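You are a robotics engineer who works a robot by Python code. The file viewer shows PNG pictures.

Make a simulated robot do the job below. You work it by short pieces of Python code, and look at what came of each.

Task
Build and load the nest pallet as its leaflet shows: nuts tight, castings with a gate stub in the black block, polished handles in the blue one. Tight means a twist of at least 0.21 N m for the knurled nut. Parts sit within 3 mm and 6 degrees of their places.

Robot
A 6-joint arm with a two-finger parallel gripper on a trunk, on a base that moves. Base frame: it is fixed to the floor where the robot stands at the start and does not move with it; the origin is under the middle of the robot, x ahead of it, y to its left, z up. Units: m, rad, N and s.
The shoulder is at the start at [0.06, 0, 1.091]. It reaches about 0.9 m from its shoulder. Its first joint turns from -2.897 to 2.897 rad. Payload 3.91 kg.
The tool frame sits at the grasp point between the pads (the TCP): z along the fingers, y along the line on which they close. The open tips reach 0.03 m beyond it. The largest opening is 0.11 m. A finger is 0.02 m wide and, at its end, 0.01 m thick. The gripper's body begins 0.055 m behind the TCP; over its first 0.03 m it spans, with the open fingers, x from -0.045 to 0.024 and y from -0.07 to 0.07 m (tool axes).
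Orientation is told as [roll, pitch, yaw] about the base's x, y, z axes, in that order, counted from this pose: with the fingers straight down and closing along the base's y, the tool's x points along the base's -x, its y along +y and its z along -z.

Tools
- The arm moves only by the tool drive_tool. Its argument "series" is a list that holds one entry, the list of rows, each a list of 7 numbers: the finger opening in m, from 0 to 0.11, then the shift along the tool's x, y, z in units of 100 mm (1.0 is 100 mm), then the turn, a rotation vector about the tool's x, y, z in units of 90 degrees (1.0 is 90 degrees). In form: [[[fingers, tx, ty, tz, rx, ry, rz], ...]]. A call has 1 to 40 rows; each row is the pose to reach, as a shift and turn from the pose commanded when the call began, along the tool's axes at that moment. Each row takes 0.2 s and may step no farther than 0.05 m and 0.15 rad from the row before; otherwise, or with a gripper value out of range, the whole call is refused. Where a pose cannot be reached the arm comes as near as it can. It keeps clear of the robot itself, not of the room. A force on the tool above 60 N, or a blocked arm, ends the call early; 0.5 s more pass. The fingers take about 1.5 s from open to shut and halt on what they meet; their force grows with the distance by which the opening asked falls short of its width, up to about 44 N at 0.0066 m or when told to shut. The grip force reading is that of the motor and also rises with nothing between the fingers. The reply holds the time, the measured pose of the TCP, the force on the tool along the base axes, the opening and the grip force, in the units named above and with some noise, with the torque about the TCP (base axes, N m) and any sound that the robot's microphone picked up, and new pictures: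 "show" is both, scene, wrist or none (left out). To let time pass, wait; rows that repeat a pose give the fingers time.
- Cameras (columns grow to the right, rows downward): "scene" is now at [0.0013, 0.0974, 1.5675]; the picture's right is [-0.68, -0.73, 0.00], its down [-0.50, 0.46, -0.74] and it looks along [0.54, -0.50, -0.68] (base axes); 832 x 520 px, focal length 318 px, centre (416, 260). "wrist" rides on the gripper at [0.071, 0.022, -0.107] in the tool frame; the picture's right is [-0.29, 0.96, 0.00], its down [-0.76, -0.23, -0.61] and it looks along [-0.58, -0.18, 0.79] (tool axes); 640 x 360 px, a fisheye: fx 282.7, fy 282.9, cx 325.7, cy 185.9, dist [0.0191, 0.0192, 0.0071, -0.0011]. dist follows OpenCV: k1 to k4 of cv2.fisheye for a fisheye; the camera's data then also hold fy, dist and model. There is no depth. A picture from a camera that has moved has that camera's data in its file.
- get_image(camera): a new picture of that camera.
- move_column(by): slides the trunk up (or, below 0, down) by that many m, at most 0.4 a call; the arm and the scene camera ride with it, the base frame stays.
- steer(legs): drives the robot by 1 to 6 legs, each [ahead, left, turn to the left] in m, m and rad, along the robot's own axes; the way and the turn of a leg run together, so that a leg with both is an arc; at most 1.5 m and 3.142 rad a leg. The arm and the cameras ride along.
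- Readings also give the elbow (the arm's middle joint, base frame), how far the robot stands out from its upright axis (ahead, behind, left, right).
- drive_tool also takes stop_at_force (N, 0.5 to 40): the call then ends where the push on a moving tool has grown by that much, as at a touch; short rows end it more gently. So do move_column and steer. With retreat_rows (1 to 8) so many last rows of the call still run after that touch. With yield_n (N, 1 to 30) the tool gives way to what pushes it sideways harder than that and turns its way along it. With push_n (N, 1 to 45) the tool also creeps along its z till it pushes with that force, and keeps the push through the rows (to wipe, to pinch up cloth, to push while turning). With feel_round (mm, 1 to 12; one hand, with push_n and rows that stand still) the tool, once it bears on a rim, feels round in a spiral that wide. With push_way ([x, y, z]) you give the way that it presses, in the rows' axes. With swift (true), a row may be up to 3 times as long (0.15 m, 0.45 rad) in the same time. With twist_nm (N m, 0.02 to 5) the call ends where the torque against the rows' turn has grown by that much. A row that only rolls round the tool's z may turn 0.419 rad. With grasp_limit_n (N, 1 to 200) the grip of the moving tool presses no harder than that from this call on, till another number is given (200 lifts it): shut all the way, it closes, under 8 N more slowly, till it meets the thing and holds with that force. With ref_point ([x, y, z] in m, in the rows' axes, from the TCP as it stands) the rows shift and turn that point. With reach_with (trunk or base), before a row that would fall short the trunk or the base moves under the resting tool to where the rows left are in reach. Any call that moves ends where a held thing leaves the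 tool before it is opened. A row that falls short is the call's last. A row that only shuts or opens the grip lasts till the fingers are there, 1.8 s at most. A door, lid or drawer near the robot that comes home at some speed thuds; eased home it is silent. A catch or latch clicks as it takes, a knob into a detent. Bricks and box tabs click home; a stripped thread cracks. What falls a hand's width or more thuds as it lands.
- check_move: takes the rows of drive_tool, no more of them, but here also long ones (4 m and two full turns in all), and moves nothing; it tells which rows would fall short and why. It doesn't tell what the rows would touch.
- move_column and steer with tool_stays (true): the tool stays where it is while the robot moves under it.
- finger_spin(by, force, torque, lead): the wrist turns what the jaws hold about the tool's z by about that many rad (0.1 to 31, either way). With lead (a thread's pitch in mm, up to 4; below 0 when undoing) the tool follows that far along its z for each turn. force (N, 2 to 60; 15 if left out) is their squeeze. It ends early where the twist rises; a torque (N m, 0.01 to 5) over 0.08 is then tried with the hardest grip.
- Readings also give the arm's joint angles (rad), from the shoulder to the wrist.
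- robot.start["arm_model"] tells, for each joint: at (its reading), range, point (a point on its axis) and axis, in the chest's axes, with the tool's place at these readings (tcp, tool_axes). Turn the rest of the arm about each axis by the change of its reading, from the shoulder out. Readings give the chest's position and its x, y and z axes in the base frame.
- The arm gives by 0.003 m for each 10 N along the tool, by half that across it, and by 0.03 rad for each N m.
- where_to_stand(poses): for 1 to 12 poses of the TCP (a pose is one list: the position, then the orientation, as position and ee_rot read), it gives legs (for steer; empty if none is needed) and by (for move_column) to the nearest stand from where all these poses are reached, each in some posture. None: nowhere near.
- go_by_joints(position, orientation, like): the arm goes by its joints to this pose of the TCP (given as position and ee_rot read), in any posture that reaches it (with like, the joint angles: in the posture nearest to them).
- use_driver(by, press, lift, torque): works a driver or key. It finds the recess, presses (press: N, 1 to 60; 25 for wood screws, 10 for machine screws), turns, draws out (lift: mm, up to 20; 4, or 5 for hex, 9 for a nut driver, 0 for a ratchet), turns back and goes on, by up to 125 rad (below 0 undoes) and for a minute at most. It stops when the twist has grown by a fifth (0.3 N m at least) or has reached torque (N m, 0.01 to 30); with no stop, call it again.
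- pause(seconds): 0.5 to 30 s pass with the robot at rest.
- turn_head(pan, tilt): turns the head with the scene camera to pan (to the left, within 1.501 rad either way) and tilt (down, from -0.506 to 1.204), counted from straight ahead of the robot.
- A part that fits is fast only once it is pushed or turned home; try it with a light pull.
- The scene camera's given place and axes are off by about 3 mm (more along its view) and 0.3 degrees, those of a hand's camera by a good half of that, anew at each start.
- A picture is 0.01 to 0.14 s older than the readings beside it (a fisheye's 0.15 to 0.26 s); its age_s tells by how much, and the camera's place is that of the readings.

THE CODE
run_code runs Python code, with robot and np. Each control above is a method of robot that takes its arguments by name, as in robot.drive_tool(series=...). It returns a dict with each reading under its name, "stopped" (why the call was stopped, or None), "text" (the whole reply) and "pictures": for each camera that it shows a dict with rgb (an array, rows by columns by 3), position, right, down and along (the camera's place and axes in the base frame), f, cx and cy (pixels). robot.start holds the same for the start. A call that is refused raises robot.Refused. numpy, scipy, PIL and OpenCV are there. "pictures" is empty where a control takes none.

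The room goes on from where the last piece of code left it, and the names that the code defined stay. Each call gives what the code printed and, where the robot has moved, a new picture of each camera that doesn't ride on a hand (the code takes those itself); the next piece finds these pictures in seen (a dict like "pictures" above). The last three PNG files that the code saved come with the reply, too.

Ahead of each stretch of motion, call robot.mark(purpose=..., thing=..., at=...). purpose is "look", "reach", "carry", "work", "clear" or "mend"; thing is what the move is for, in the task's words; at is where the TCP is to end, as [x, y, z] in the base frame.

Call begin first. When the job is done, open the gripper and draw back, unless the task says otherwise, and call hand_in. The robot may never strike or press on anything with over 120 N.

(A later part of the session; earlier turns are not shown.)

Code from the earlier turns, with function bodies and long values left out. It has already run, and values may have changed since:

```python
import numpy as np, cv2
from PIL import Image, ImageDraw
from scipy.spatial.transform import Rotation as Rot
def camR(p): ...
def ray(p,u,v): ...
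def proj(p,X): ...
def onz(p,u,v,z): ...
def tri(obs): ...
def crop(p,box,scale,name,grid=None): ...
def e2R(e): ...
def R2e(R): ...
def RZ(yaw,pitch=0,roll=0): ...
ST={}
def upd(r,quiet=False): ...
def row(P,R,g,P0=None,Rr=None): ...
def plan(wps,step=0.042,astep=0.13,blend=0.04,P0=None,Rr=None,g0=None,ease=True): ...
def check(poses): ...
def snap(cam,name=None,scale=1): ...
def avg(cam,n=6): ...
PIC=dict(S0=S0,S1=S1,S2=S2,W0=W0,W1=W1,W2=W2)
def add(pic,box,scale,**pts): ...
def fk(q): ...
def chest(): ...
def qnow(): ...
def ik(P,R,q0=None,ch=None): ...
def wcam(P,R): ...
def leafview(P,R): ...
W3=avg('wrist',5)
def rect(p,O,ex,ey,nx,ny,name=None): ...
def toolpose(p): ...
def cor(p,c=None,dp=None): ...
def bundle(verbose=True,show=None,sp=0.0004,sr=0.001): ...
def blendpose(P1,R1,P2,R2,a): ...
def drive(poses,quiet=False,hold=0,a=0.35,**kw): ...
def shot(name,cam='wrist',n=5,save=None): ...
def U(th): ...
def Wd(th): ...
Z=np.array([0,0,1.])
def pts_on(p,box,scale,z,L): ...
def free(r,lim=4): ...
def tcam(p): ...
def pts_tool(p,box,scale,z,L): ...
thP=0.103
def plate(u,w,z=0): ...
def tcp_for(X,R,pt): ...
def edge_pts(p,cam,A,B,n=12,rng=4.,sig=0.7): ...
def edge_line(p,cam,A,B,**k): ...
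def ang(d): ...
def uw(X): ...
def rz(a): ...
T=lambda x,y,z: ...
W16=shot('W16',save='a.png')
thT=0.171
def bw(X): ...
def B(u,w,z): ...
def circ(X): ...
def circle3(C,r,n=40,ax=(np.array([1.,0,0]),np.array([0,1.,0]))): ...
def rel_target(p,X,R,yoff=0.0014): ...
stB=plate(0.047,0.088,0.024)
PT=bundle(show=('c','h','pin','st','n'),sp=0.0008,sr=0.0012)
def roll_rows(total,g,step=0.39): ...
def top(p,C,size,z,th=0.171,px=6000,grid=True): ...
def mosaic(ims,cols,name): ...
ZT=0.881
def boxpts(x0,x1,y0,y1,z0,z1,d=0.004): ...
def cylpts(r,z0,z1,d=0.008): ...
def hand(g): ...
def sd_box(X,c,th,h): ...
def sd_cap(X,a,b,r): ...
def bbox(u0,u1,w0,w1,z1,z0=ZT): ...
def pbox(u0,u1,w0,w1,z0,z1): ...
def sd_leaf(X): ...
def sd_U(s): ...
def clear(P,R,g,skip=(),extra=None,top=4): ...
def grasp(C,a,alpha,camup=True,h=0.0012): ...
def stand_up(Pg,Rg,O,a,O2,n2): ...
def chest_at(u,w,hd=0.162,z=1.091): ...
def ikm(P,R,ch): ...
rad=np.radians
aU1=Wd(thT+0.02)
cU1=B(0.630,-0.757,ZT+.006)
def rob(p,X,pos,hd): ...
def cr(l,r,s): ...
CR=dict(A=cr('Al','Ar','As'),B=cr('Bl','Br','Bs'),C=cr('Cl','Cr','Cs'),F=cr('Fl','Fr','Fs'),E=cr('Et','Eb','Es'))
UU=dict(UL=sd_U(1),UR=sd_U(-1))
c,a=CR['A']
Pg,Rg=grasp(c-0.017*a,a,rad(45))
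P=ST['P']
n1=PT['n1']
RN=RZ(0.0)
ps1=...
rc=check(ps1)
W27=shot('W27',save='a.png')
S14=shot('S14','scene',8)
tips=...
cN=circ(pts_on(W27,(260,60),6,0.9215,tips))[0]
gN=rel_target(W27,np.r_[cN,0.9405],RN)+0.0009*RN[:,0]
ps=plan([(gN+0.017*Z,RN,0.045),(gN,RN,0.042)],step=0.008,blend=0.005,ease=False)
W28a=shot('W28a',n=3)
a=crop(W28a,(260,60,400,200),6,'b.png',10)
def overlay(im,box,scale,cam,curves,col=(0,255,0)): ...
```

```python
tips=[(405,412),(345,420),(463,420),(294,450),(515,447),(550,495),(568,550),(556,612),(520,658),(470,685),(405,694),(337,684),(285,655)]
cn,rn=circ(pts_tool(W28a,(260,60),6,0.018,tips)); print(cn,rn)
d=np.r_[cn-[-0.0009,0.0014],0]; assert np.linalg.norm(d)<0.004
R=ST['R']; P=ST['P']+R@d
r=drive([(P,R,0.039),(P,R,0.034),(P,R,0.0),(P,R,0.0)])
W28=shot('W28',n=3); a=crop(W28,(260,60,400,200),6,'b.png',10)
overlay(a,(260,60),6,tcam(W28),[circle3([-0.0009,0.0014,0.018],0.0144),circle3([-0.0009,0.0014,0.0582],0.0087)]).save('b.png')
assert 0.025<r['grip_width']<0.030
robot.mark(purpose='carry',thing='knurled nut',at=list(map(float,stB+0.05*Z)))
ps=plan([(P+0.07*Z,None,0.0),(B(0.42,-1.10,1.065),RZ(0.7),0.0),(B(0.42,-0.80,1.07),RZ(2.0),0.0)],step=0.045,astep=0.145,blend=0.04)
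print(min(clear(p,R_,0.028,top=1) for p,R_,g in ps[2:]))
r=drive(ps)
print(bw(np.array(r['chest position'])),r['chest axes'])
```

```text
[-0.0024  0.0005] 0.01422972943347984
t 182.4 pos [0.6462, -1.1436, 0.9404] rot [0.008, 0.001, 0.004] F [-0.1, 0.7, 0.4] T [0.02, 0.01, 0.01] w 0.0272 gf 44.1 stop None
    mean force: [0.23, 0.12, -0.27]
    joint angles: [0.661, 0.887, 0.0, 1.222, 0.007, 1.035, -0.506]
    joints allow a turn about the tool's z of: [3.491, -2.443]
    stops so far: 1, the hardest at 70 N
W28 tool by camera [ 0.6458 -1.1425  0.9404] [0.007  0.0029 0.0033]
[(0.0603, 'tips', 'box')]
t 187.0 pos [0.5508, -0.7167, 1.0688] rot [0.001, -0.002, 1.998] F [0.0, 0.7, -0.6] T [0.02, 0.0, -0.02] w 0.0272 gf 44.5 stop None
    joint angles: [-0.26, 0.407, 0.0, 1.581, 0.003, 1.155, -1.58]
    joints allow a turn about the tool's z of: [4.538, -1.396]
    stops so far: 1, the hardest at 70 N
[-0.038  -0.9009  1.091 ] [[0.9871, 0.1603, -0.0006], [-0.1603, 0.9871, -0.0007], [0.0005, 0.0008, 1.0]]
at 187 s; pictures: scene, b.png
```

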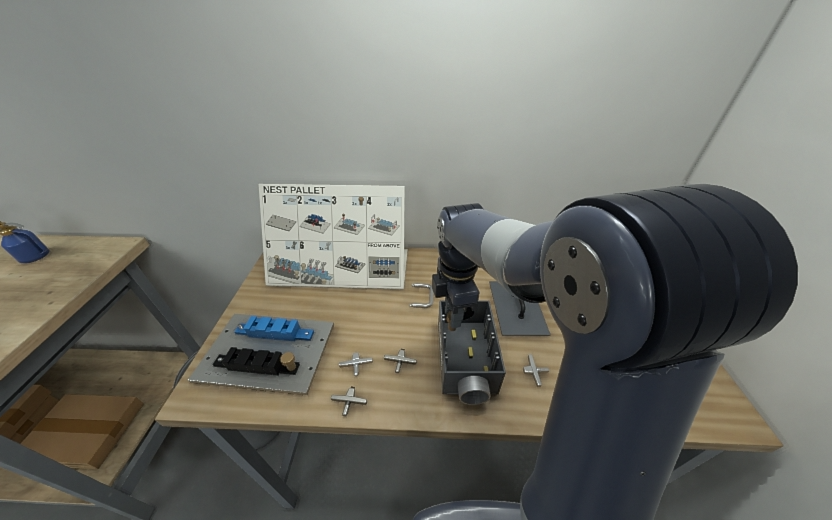

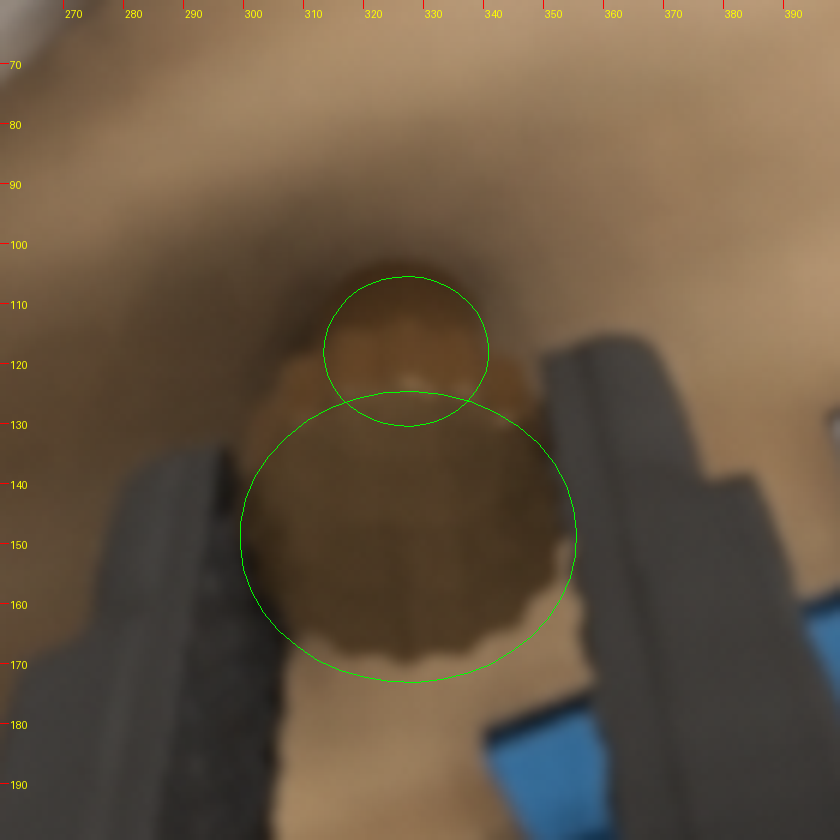

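```python
r=upd(robot.steer(legs=[[0.052,0.431,0.0]])); print(bw(np.array(r['chest position'])),r['chest axes'])
ST['g']=0.0
RS=RZ(2.9)
ps=plan([(stB+0.125*Z-0.03*Wd(thP),RZ(2.7),0.0),(stB+0.094*Z,RS,0.0)],step=0.04,astep=0.145,blend=0.03)
rc=check(ps); assert 'every row' in rc['text']
r=drive(ps)
W29=shot('W29',save='a.png'); crop(W29,(260,40,400,180),6,'b.png',10)
```

```text
t 189.5 pos [0.5314, -0.2827, 1.0672] rot [0.002, -0.003, 2.005] F [1.7, -0.3, -1.4] T [-0.01, -0.03, -0.02] w 0.0272 gf 44.0 stop None
    joint angles: [-0.257, 0.408, 0.0, 1.581, 0.003, 1.154, -1.583]
    stops so far: 1, the hardest at 70 N
[ 0.0169 -0.471   1.0907] [[0.9863, 0.1652, -0.0009], [-0.1652, 0.9863, -0.0022], [0.0005, 0.0023, 1.0]]
every row is in reach
t 191.5 pos [0.5191, -0.1819, 1.0123] rot [0.001, 0.003, 2.904] F [-0.4, 0.5, -2.1] T [-0.01, -0.02, -0.02] w 0.0272 gf 43.9 stop None
    joint angles: [-0.476, 0.581, 0.0, 1.51, -0.003, 1.045, -2.258]
    joints allow a turn about the tool's z of: [5.236, -0.698]
    stops so far: 1, the hardest at 70 N
W29 tool by camera [ 0.5216 -0.1809  1.0129] [-0.0007  0.0042  2.902 ]
at 191 s; pictures: scene, a.png, b.png
```

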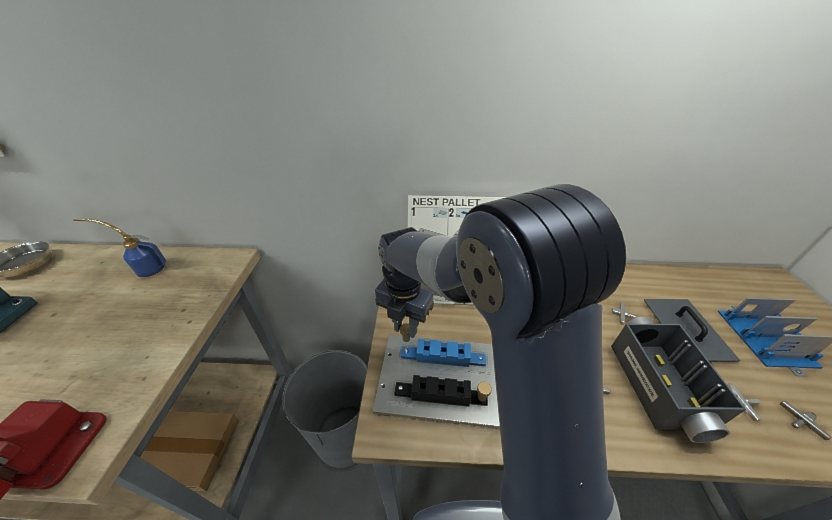

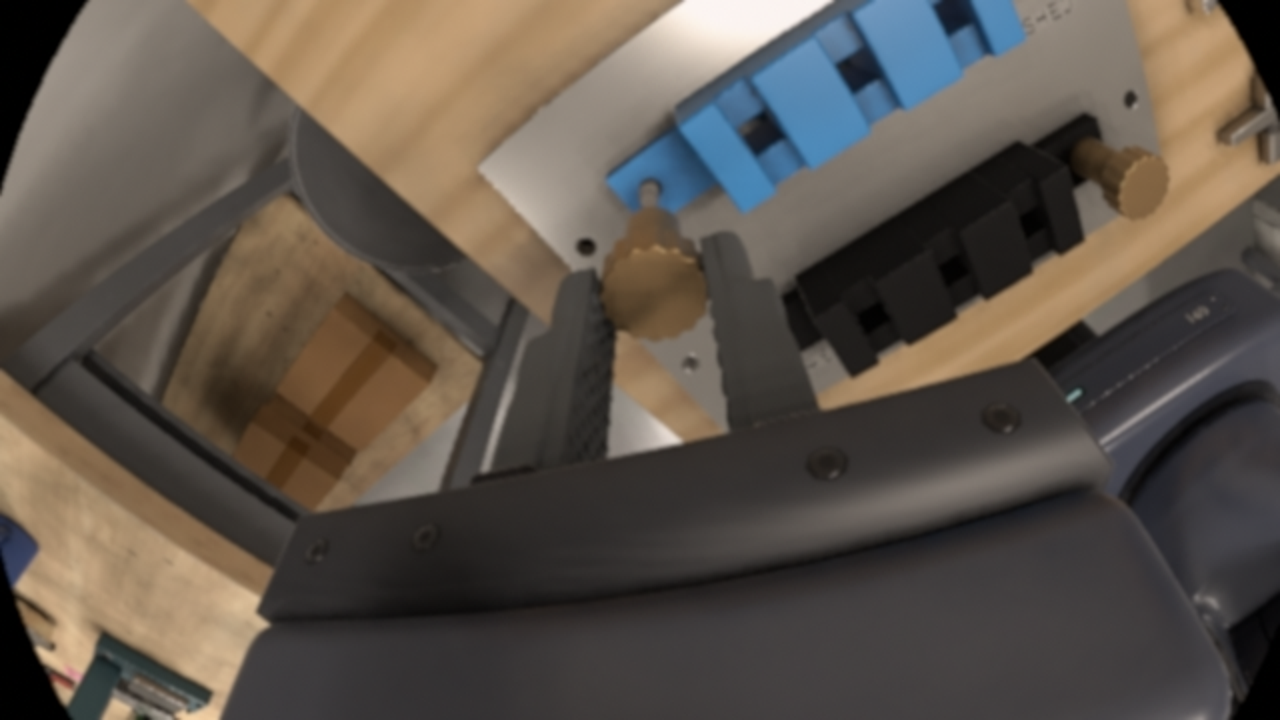

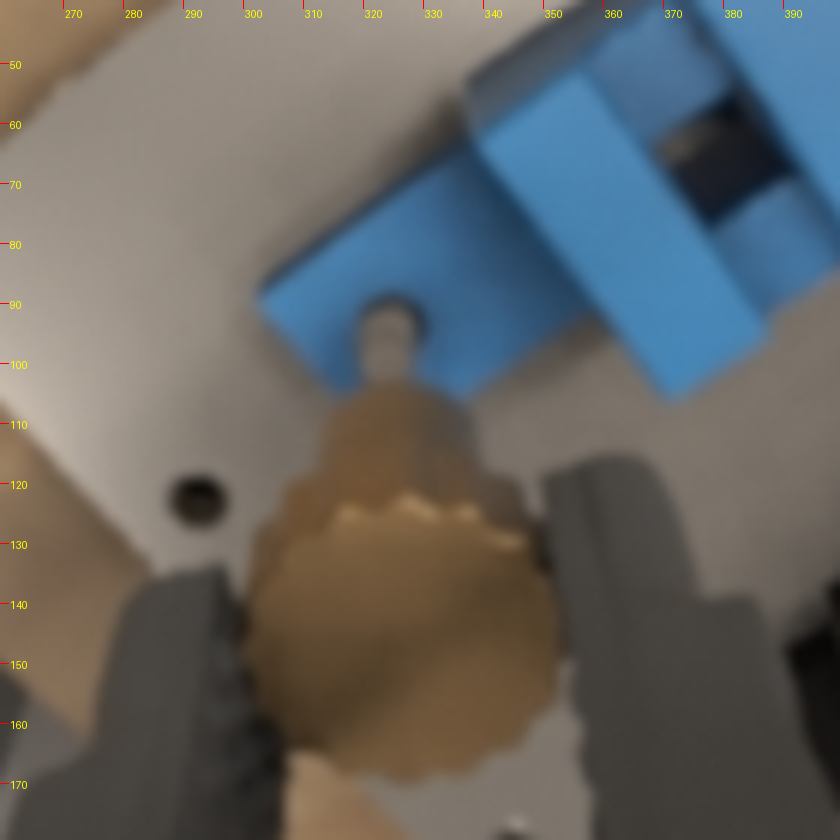

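```python
tips=[(410,495),(348,508),(467,507),(518,535),(565,650),(556,700),(522,745),(468,775),(405,785),(342,776),(290,745),(247,640)]
cn,rn=circ(pts_tool(W29,(260,40),6,0.019,tips)); print(cn,rn)
print('foot',circ(pts_tool(W29,(260,40),6,0.0592,[(318,445),(330,412),(360,388),(398,378),(438,388),(466,412),(480,448)])))
sb=pts_tool(W29,(260,40),6,0.108,[(388,329)])[0]; print('stud',sb,pts_tool(W29,(260,40),6,0.0955,[(386,360)]))
ref29=pts_tool(W29,(260,40),6,0.108,[(256,297)])[0],pts_tool(W29,(260,40),6,0.1176,[(198,501)])[0],pts_tool(W29,(260,40),6,0.080,[(675,404)])[0]
print(ref29)
nutc=np.array([0.0004,0.0012])
d=np.r_[sb[:2]-nutc,0]; print(d); assert np.linalg.norm(d)<0.006
R=ST['R']; P=ST['P']+R@d
r=drive([(P-0.008*Z,R,0.0),(P-0.020*Z,R,0.0),(P-0.028*Z,R,0.0)])
W30=shot('W30',n=3); a=crop(W30,(260,40,400,180),6,'b.png',10)
```

```text
[0.0001 0.0015] 0.014124186245150938
foot (array([0.001 , 0.0011]), np.float64(0.008582199993325754))
stud [-0.0014 -0.001   0.108 ] [[-0.0011 -0.0011  0.0955]]
(array([ 0.0081, -0.0162,  0.108 ]), array([-0.0215, -0.0361,  0.1176]), array([-0.0104,  0.0317,  0.08  ]))
[-0.0018 -0.0022  0.    ]
t 192.5 pos [0.5174, -0.1805, 0.9857] rot [0.0, 0.005, 2.9] F [0.3, 0.6, -1.2] T [0.04, 0.02, -0.04] w 0.0272 gf 43.6 stop None
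    joint angles: [-0.482, 0.627, 0.0, 1.534, -0.002, 0.977, -2.253]
    joints allow a turn about the tool's z of: [5.236, -0.698]
    stops so far: 1, the hardest at 70 N
W30 tool by camera [ 0.5191 -0.1799  0.9874] [0.0002 0.0047 2.8998]
at 192 s; pictures: scene, b.png
```

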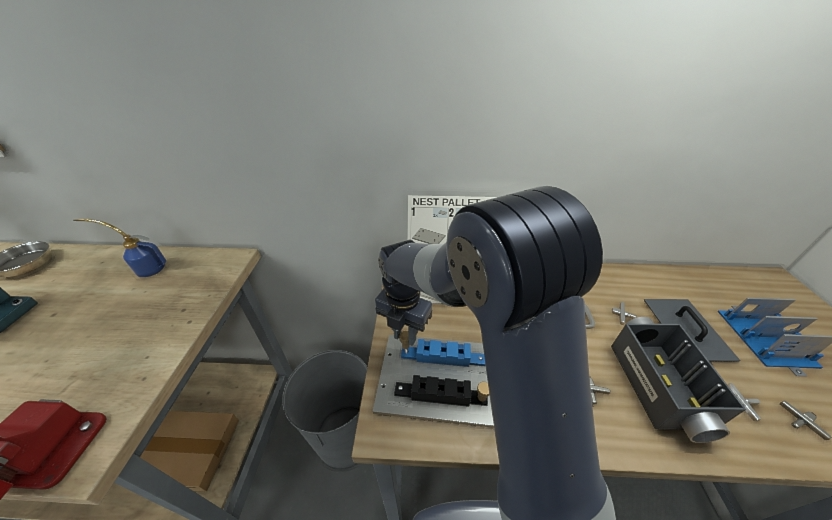

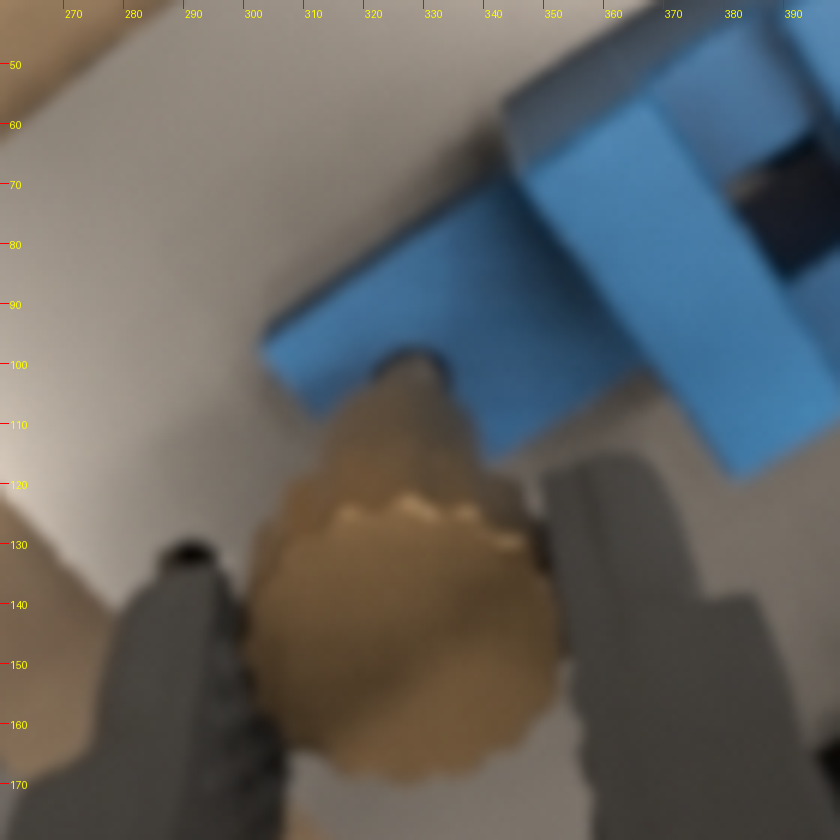

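```python
dz=0.0262
now=pts_tool(W30,(260,40),6,0.108-dz,[(259,346)])[0],pts_tool(W30,(260,40),6,0.080-dz,[(741,484)])[0]
sh=np.mean([now[0]-ref29[0],now[1]-ref29[2]],0); print(now[0]-ref29[0],now[1]-ref29[2])
d=np.r_[sb[:2]+sh[:2]-[0.0008,0.0012],0]; print(d); assert np.linalg.norm(d)<0.004
R=ST['R']; P=ST['P']+R@d
ps=[(P-0.002*Z,R,0.0)]+[(P-(0.002+0.003*i)*Z,R,0.0) for i in range(1,8)]
r=drive(ps,stop_at_force=4)
W31=shot('W31',n=3); a=crop(W31,(260,40,400,180),6,'b.png',10)
```

```text
[ 0.0017  0.003  -0.0262] [ 0.0006  0.0034 -0.0262]
[-0.001  0.001  0.   ]
t 193.9 pos [0.5172, -0.18, 0.9786] rot [0.0, 0.005, 2.9] F [0.1, 0.1, -0.8] T [-0.02, -0.01, 0.0] w 0.0272 gf 44.2 stop stopped in row 5: the force on the tool changed by as much as was asked; the commanded pose now lies on the row's line, as far along as the tool got
    joint angles: [-0.483, 0.639, 0.0, 1.543, -0.002, 0.956, -2.25]
    joints allow a turn about the tool's z of: [5.236, -0.698]
    stops so far: 1, the hardest at 70 N
    stopped in row 5: the force on the tool changed by as much as was asked; the commanded pose now lies on the row's line, as far along as the tool got
W31 tool by camera [ 0.5169 -0.18    0.9779] [-0.0019  0.0041  2.9005]
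at 194 s; pictures: scene, b.png
```

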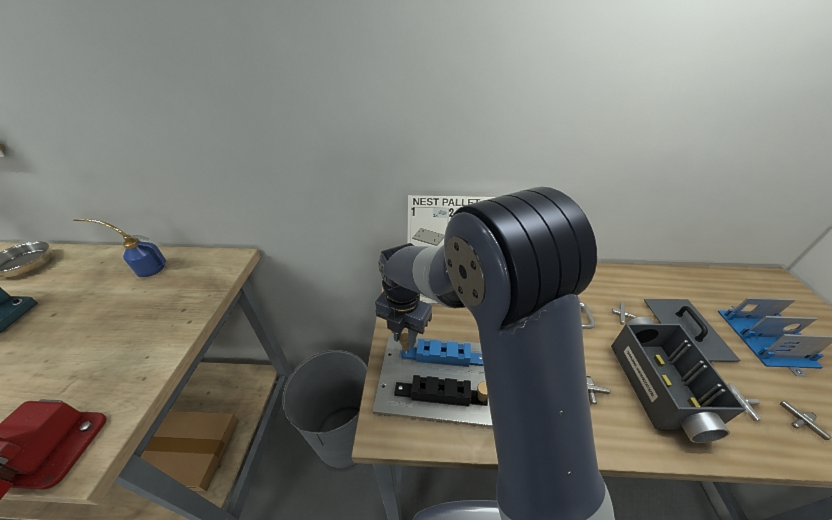

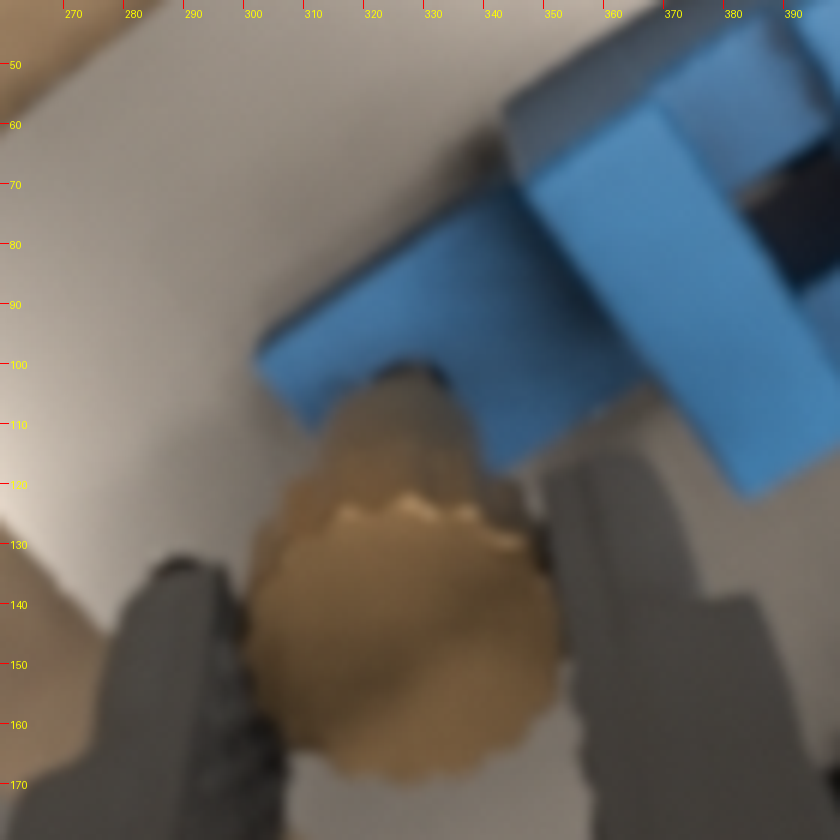

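```python
for dz in (0.0335,0.0343,0.035):
    now=pts_tool(W31,(260,40),6,0.108-dz,[(252,359)])[0],pts_tool(W31,(260,40),6,0.080-dz,[(752,503)])[0]
    sh=np.mean([now[0]-ref29[0],now[1]-ref29[2]],0); print(dz,now[0]-ref29[0],now[1]-ref29[2],sb[:2]+sh[:2])
# same measure for the first nut when it was on the stud, and outlines
def bp(p,box,s,name,zear):
    a=crop(p,box,s,name,10)
    return a
a=crop(W31,(300,85,355,135),14,'b.png',5)
overlay(a,(300,85),14,tcam(W31),[circle3([0.001,0.0011,0.0592],0.0086),circle3([0.001,0.0011,0.0737],0.0047)])
b=crop(W29,(300,85,355,135),14,'b.png',5)
overlay(b,(300,85),14,tcam(W31),[circle3([0.001,0.0011,0.0592],0.0086),circle3([sb[0],sb[1],0.108],0.004),circle3([sb[0],sb[1],0.093],0.004)])
mosaic([a,b],2,'b.png')
```

```text
0.0335 [ 0.0027  0.0031 -0.0335] [ 0.0018  0.0035 -0.0335] [0.0009 0.0023]
0.0343 [ 0.003   0.0032 -0.0343] [ 0.0022  0.0034 -0.0343] [0.0013 0.0023]
0.035 [ 0.0032  0.0034 -0.035 ] [ 0.0026  0.0034 -0.035 ] [0.0015 0.0024]
at 194 s; pictures: b.png
```

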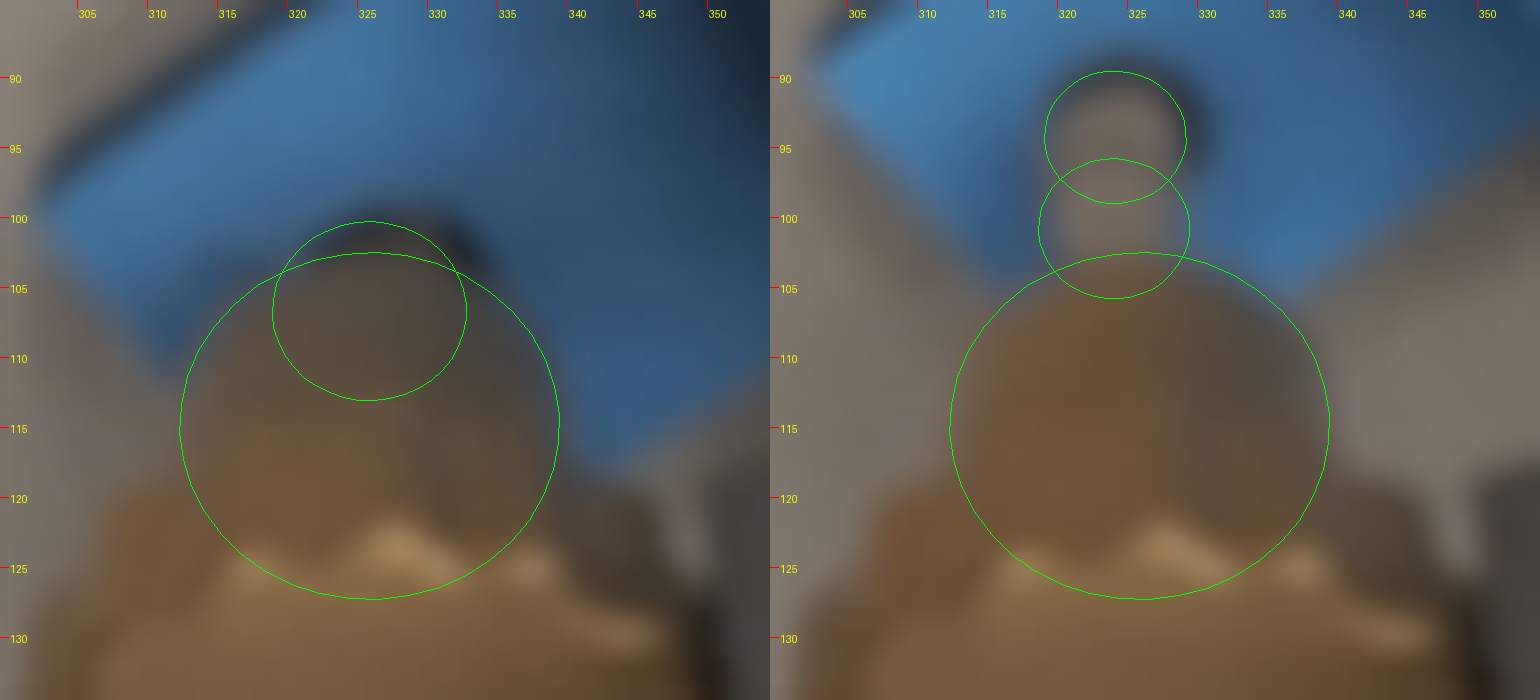

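```python
R=ST['R']; P=ST['P']+R@np.array([0.0005,0.0015,0])
ps=[(P+0.0005*Z,R,0.0),(P,R,0.0)]+[(P-0.003*i*Z,R,0.0) for i in range(1,6)]
r=drive(ps,stop_at_force=4)
W32=shot('W32',n=3); a=crop(W32,(300,85,355,135),14,'b.png',5)
overlay(a,(300,85),14,tcam(W31),[circle3([0.001,0.0011,0.0592],0.0086),circle3([0.001,0.0011,0.0737],0.0047)]).save('b.png')
```

```text
t 195.7 pos [0.5175, -0.1819, 0.9689] rot [0.0, 0.007, 2.9] F [1.4, 1.3, 0.0] T [-0.01, -0.04, -0.03] w 0.0272 gf 43.3 stop stopped in row 7: the force on the tool changed by as much as was asked; the commanded pose now lies on the row's line, as far along as the tool got
    joint angles: [-0.48, 0.653, 0.0, 1.552, -0.003, 0.932, -2.251]
    joints allow a turn about the tool's z of: [5.236, -0.698]
    stops so far: 1, the hardest at 70 N
    stopped in row 7: the force on the tool changed by as much as was asked; the commanded pose now lies on the row's line, as far along as the tool got
W32 tool by camera [ 0.5177 -0.1796  0.9692] [-0.0018  0.0055  2.9021]
at 196 s; pictures: scene, b.png
```

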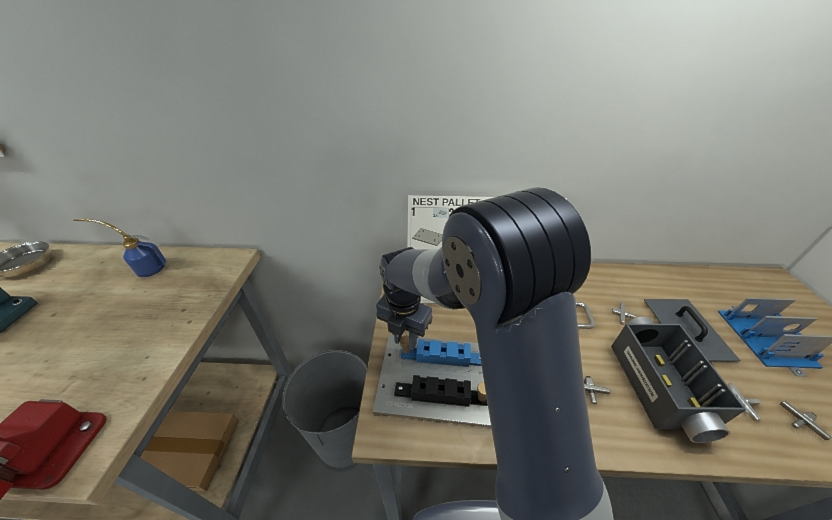

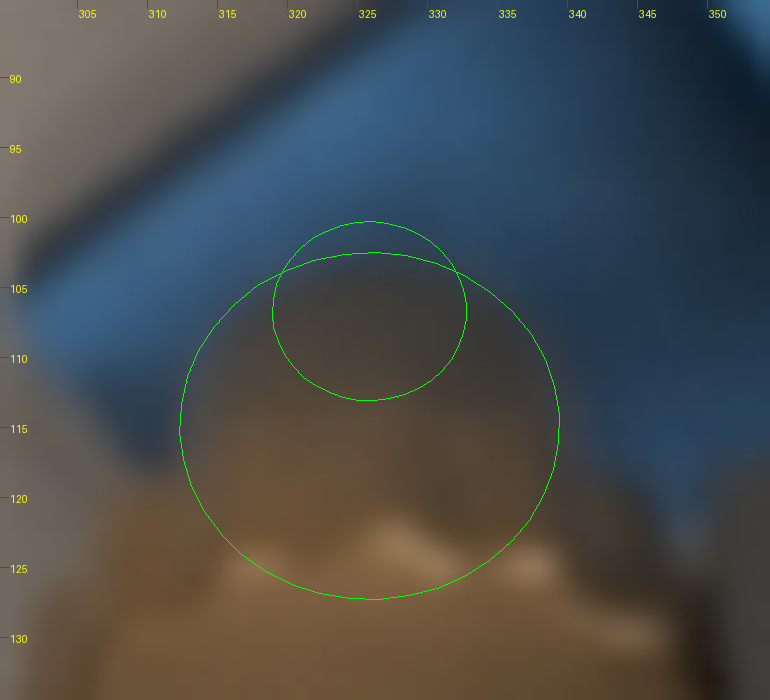

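```python
robot.mark(purpose='work',thing='knurled nut',at=[0.518,-0.181,0.964])
r=upd(robot.drive_tool(series=[roll_rows(4.6,0.0)],push_n=4,twist_nm=0.25,ref_point=[0.001,0,0]))
assert not r['stopped']
R=ST['R']; P=ST['P']; P2=P+0.001*R[:,0]+0.0028*Z+np.r_[np.array(r['ft_force'][:2])*0.00012,0]
r=drive([(P+0.001*Z,R,0.036),(P2,R,0.036)],quiet=True)
r=upd(robot.drive_tool(series=[roll_rows(-3.1,0.036)])); ST['g']=0.036
W33=shot('W33',n=3,save='a.png'); a=crop(W33,(260,60,400,200),6,'b.png',10)
overlay(a,(260,60),6,tcam(W33),[circle3([-0.0009,0.0014,0.019],0.0144)]).save('b.png')
```

```text
t 198.8 pos [0.5194, -0.1835, 0.9676] rot [0.0, 0.0, -1.702] F [4.2, -1.1, 1.6] T [-0.04, 0.0, 0.02] w 0.0272 gf 44.3 stop None
    joint angles: [-0.475, 0.658, 0.0, 1.548, 0.0, 0.937, 2.342]
    joints allow a turn about the tool's z of: [0.524, -5.236]
    stops so far: 1, the hardest at 70 N
t 201.7 pos [0.5173, -0.181, 0.97] rot [-0.001, 0.004, 1.4] F [-0.5, -0.3, -0.1] T [0.01, -0.02, 0.0] w 0.0364 gf 0.0 stop None
    joint angles: [-0.48, 0.654, 0.0, 1.546, -0.005, 0.942, -0.75]
    joints allow a turn about the tool's z of: [3.665, -2.269]
    stops so far: 1, the hardest at 70 N
W33 tool by camera [ 0.5182 -0.1824  0.9704] [-0.0027  0.0068  1.3999]
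at 202 s; pictures: scene, a.png, b.png
```

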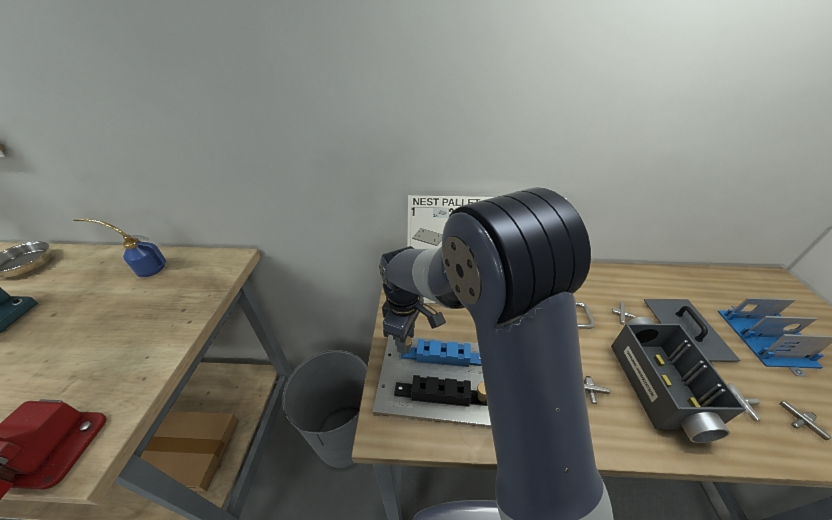

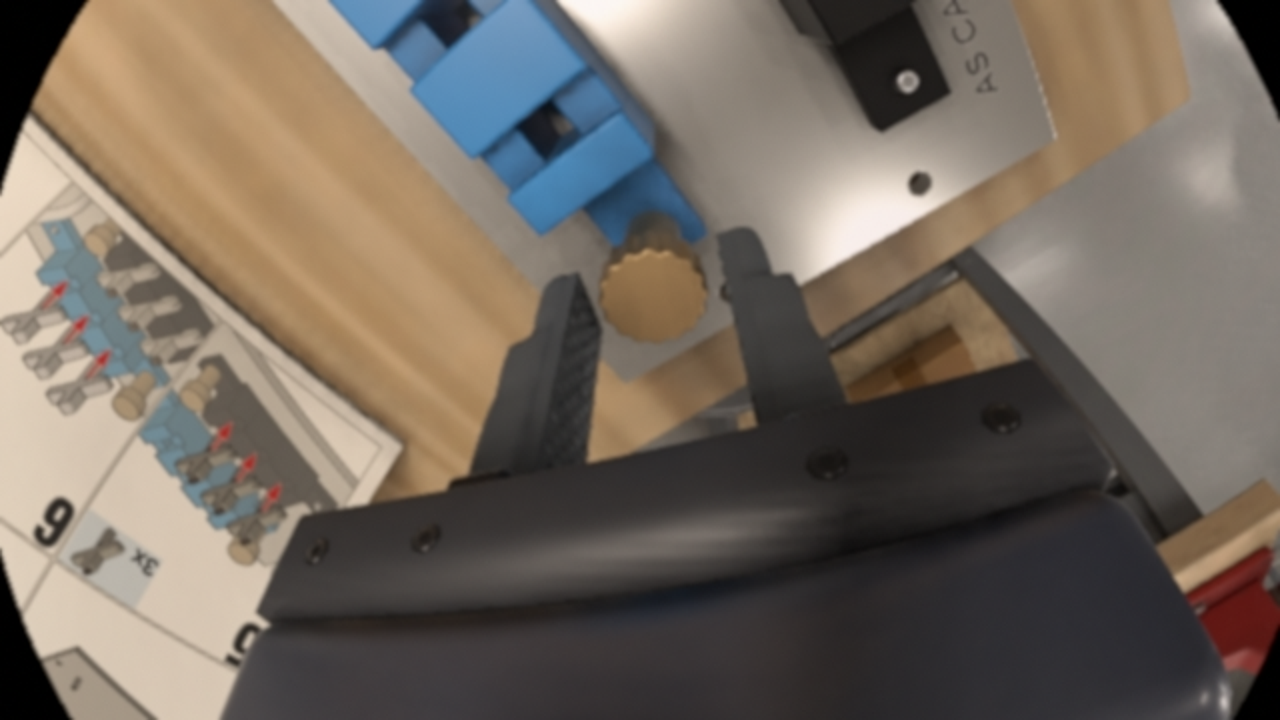

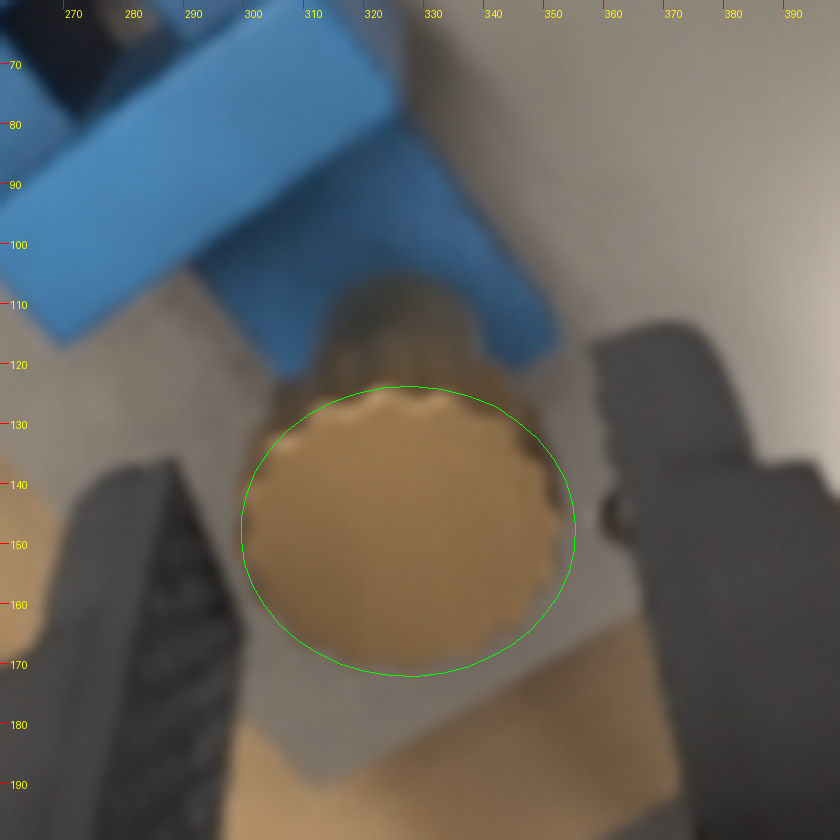

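```python
r=upd(robot.finger_spin(by=30,force=15,torque=0.35,lead=1.25))
W34=shot('W34',n=3,save='a.png'); a=crop(W34,(260,60,400,200),6,'b.png',10)
overlay(a,(260,60),6,tcam(W34),[circle3([-0.0009,0.0014,0.019],0.0144)]).save('b.png')
```

```text
t 262.3 pos [0.5189, -0.1797, 0.9682] rot [-0.003, 0.012, -1.925] F [-0.3, -0.7, -1.1] T [0.01, -0.01, -0.04] w 0.0426 gf 0.1 stop None
    mean force: [0.22, 0.11, -0.51]
    joint angles: [-0.473, 0.656, 0.0, 1.55, 0.012, 0.927, 2.557]
    stops so far: 1, the hardest at 70 N
    fingers rolled: 19.024
    strokes: 7
W34 tool by camera [ 0.5186 -0.1799  0.9685] [-0.0041  0.0136 -1.9257]
at 262 s; pictures: scene, a.png, b.png
```

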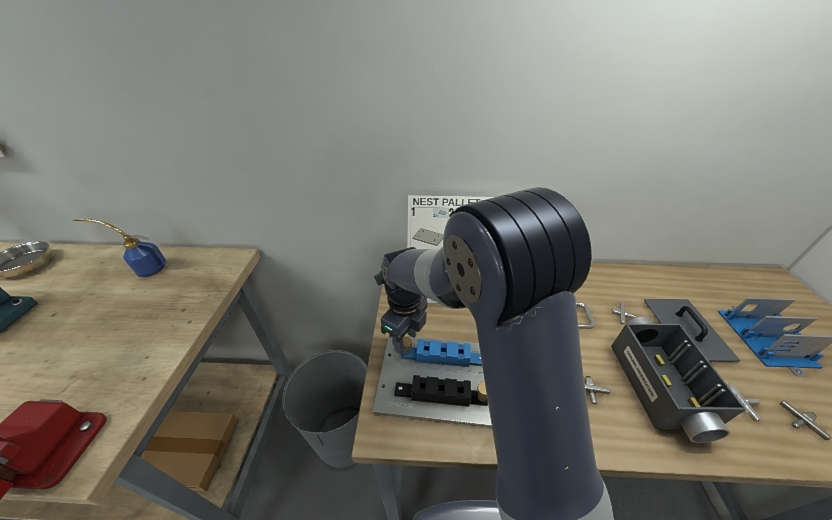

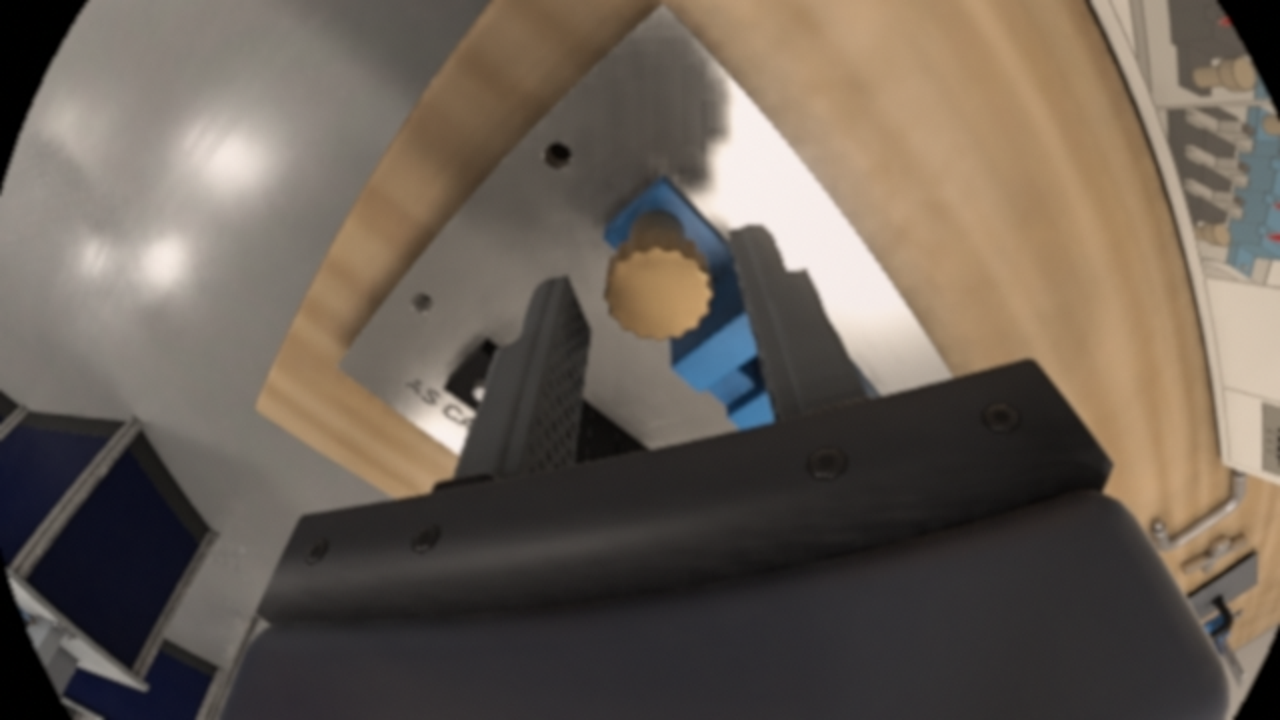

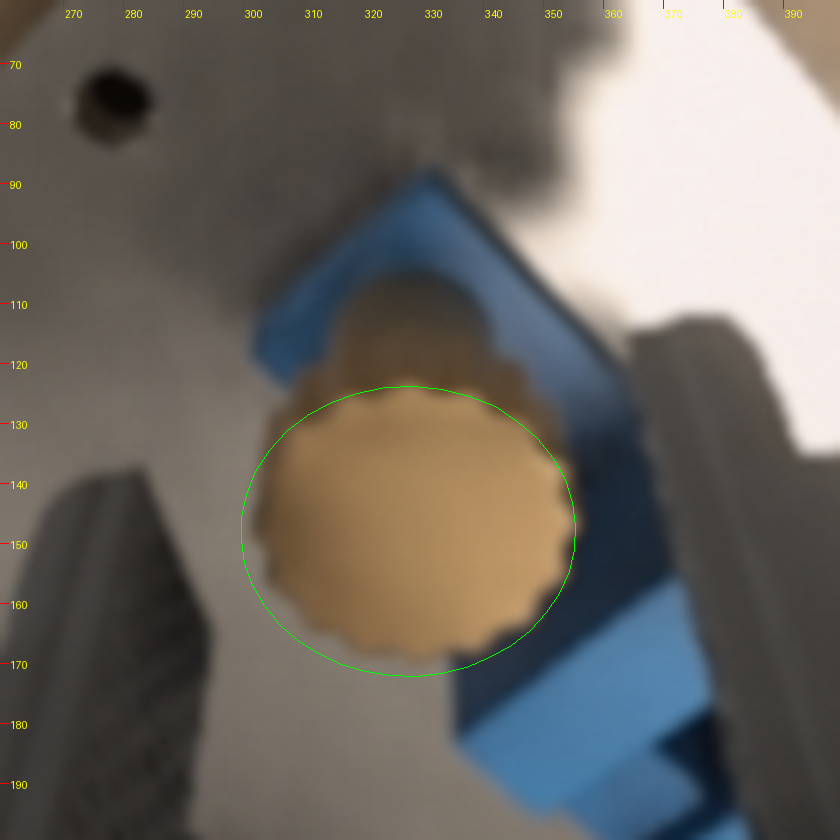

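```python
ST['g']=0.040
P=ST['P']-0.003*Z
r=drive([(P,RZ(-1.925),0.040)],quiet=True)
r=upd(robot.drive_tool(series=[roll_rows(-3.1,0.037)]))
r=upd(robot.finger_spin(by=14,force=15,torque=0.35,lead=1.25))
W35=shot('W35',n=3,save='a.png'); a=crop(W35,(260,60,400,200),6,'b.png',10)
overlay(a,(260,60),6,tcam(W35),[circle3([-0.0009,0.0014,0.019],0.0144)]).save('b.png')
```

```text
t 265.2 pos [0.5181, -0.1804, 0.9644] rot [0.002, -0.004, 1.172] F [0.0, -0.1, 0.0] T [0.02, -0.04, 0.0] w 0.0364 gf 0.1 stop None
    joint angles: [-0.478, 0.663, 0.0, 1.548, 0.003, 0.927, -0.531]
    joints allow a turn about the tool's z of: [3.491, -2.443]
    stops so far: 1, the hardest at 70 N
t 287.9 pos [0.5198, -0.1815, 0.9661] rot [-0.007, -0.006, -1.098] F [-0.5, -0.5, 0.4] T [-0.02, 0.01, -0.01] w 0.0432 gf 0.1 stop the twist at the wrist rose to the torque asked for
    mean force: [0.21, 0.16, -0.2]
    joint angles: [-0.478, 0.668, 0.0, 1.541, -0.007, 0.939, 1.747]
    stops so far: 1, the hardest at 70 N
    fingers rolled: 2.094
    strokes: 4
    stopped: the twist at the wrist rose to the torque asked for
W35 tool by camera [ 0.5183 -0.1816  0.9657] [-0.0075 -0.0065 -1.0974]
at 288 s; pictures: scene, a.png, b.png
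```

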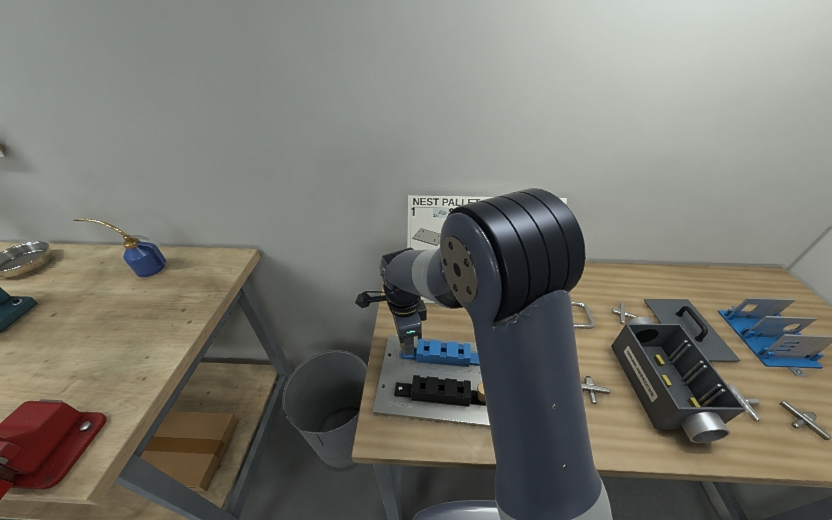

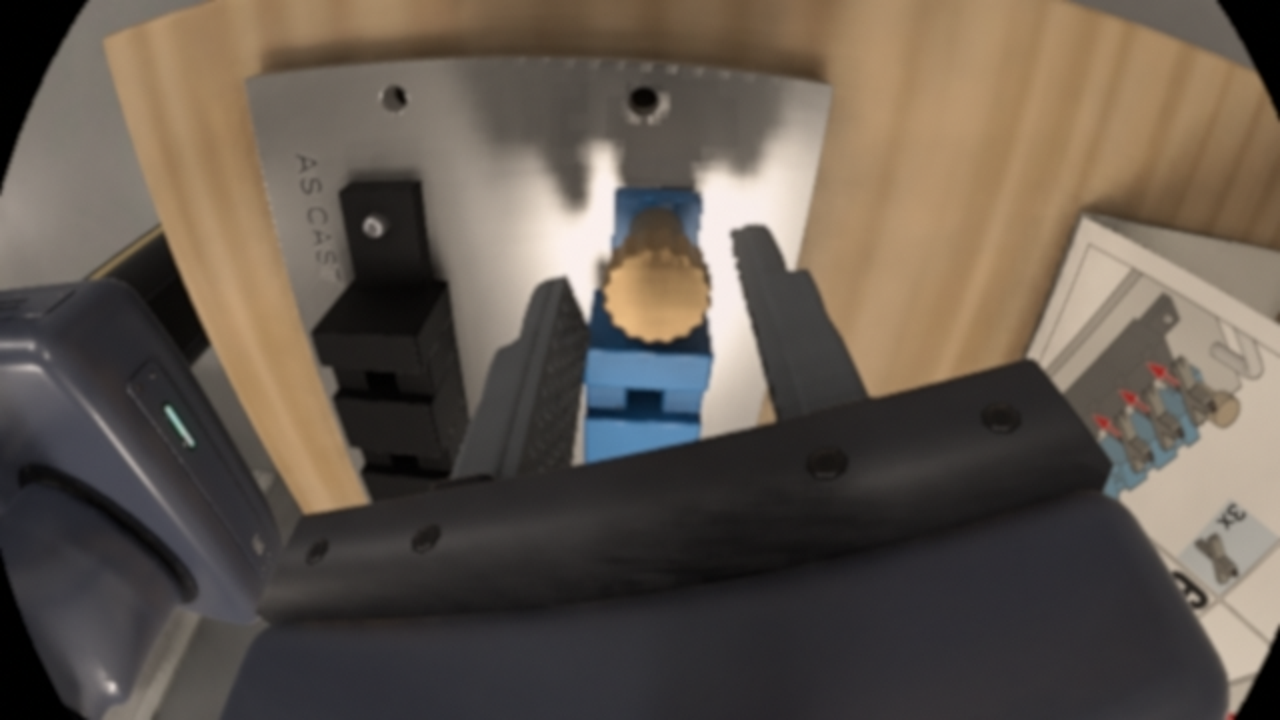

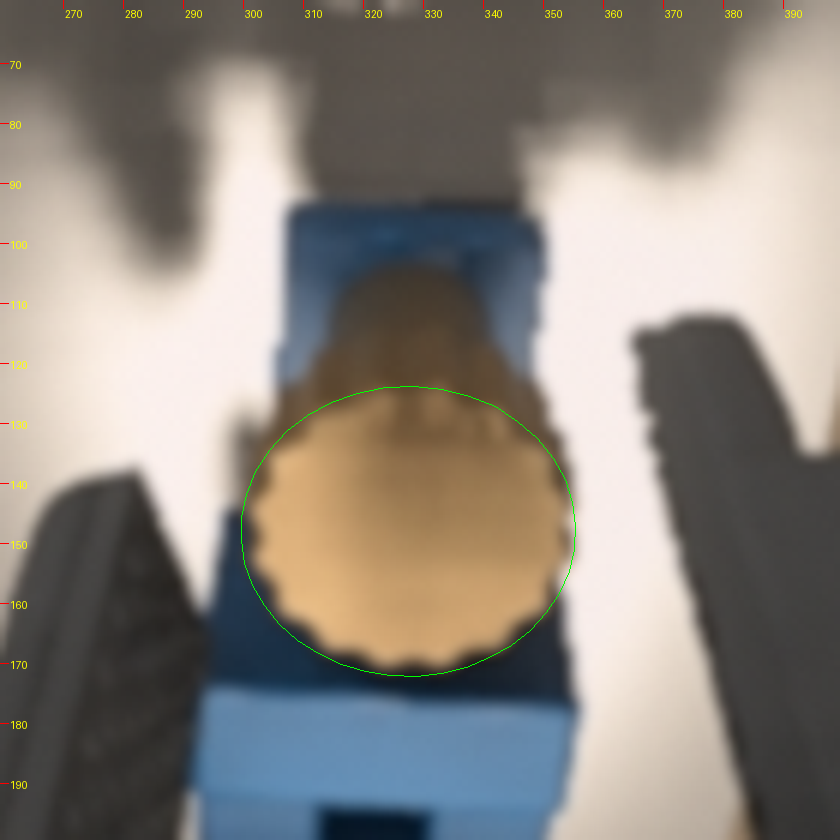

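```python
ST['g']=0.043
def ikpath(ps,q0=None):
    q=qnow() if q0 is None else q0; Q=[];emax=0
    for P,R,g in ps:
        q,e=ik(P,R,q0=q); Q.append(q); emax=max(emax,e)
    Q=np.array(Q); print('ik err',round(emax,4),'min',Q.min(0).round(2),'max',Q.max(0).round(2),'max step',np.abs(np.diff(Q,axis=0)).max().round(2) if len(Q)>1 else 0); return emax
def pathclear(ps,skip=(),extra=None,i0=0,top=3):
    out=[]
    for i,(P,R,g) in enumerate(ps):
        if i>=i0: out+= [c+(i,) for c in clear(P,R,max(g,0.012),skip=skip,extra=extra,top=2)]
    print('clear',sorted(out)[:top]); return min(out)[0]
alU=rad(28)
Pg,Rg=grasp(cU1+0.021*aU1,aU1,alU,camup=False)
P=ST['P']
robot.mark(purpose='clear',thing='knurled nut',at=list(map(float,P+0.06*Z)))
hov=Pg+0.035*Z-0.012*Rg[:,2]
ps=plan([(P+0.075*Z,None,0.05),(B(0.50,-0.50,1.06),RZ(0.45),0.09),(B(0.60,-0.73,1.04),Rot.from_rotvec(Rg[:,1]*0.12).as_matrix()@Rg,0.11),(hov,Rg,0.11)],step=0.042,astep=0.145,blend=0.035)
e=ikpath(ps); m=pathclear(ps,i0=2); print(len(ps),R2e(Rg))
assert e<1e-3 and m>0.015
robot.mark(purpose='reach',thing='carry handle',at=list(map(float,Pg)))
r=drive(ps)
W36=shot('W36',save='a.png')
mosaic([top(W36,B(0.63,-0.73,0),0.12,0.887,px=7000)],1,'b.png')
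```

```text
ik err 0.0 min [-0.48  0.44  0.46 -0.01  1.   -2.19] max [0.58 1.28 1.57 0.4  1.69 1.75] max step 0.22
clear [(0.0244, 'fing', 'box', 24), (0.0257, 'fing', 'box', 25), (0.0306, 'body', 'box', 25)]
26 [-0.     -0.4887  1.7618]
t 294.2 pos [0.7481, -0.628, 0.9558] rot [-0.001, -0.49, 1.766] F [0.5, 0.5, -0.8] T [0.0, -0.03, 0.01] w 0.1099 gf 0.2 stop None
    joint angles: [0.581, 1.278, 0.0, 0.463, 0.401, 1.684, -2.192]
    joints allow a turn about the tool's z of: [5.061, -0.698]
    stops so far: 1, the hardest at 70 N
W36 tool by camera [ 0.7485 -0.6283  0.9562] [-0.0028 -0.4892  1.7665]
at 294 s; pictures: scene, a.png, b.png
```

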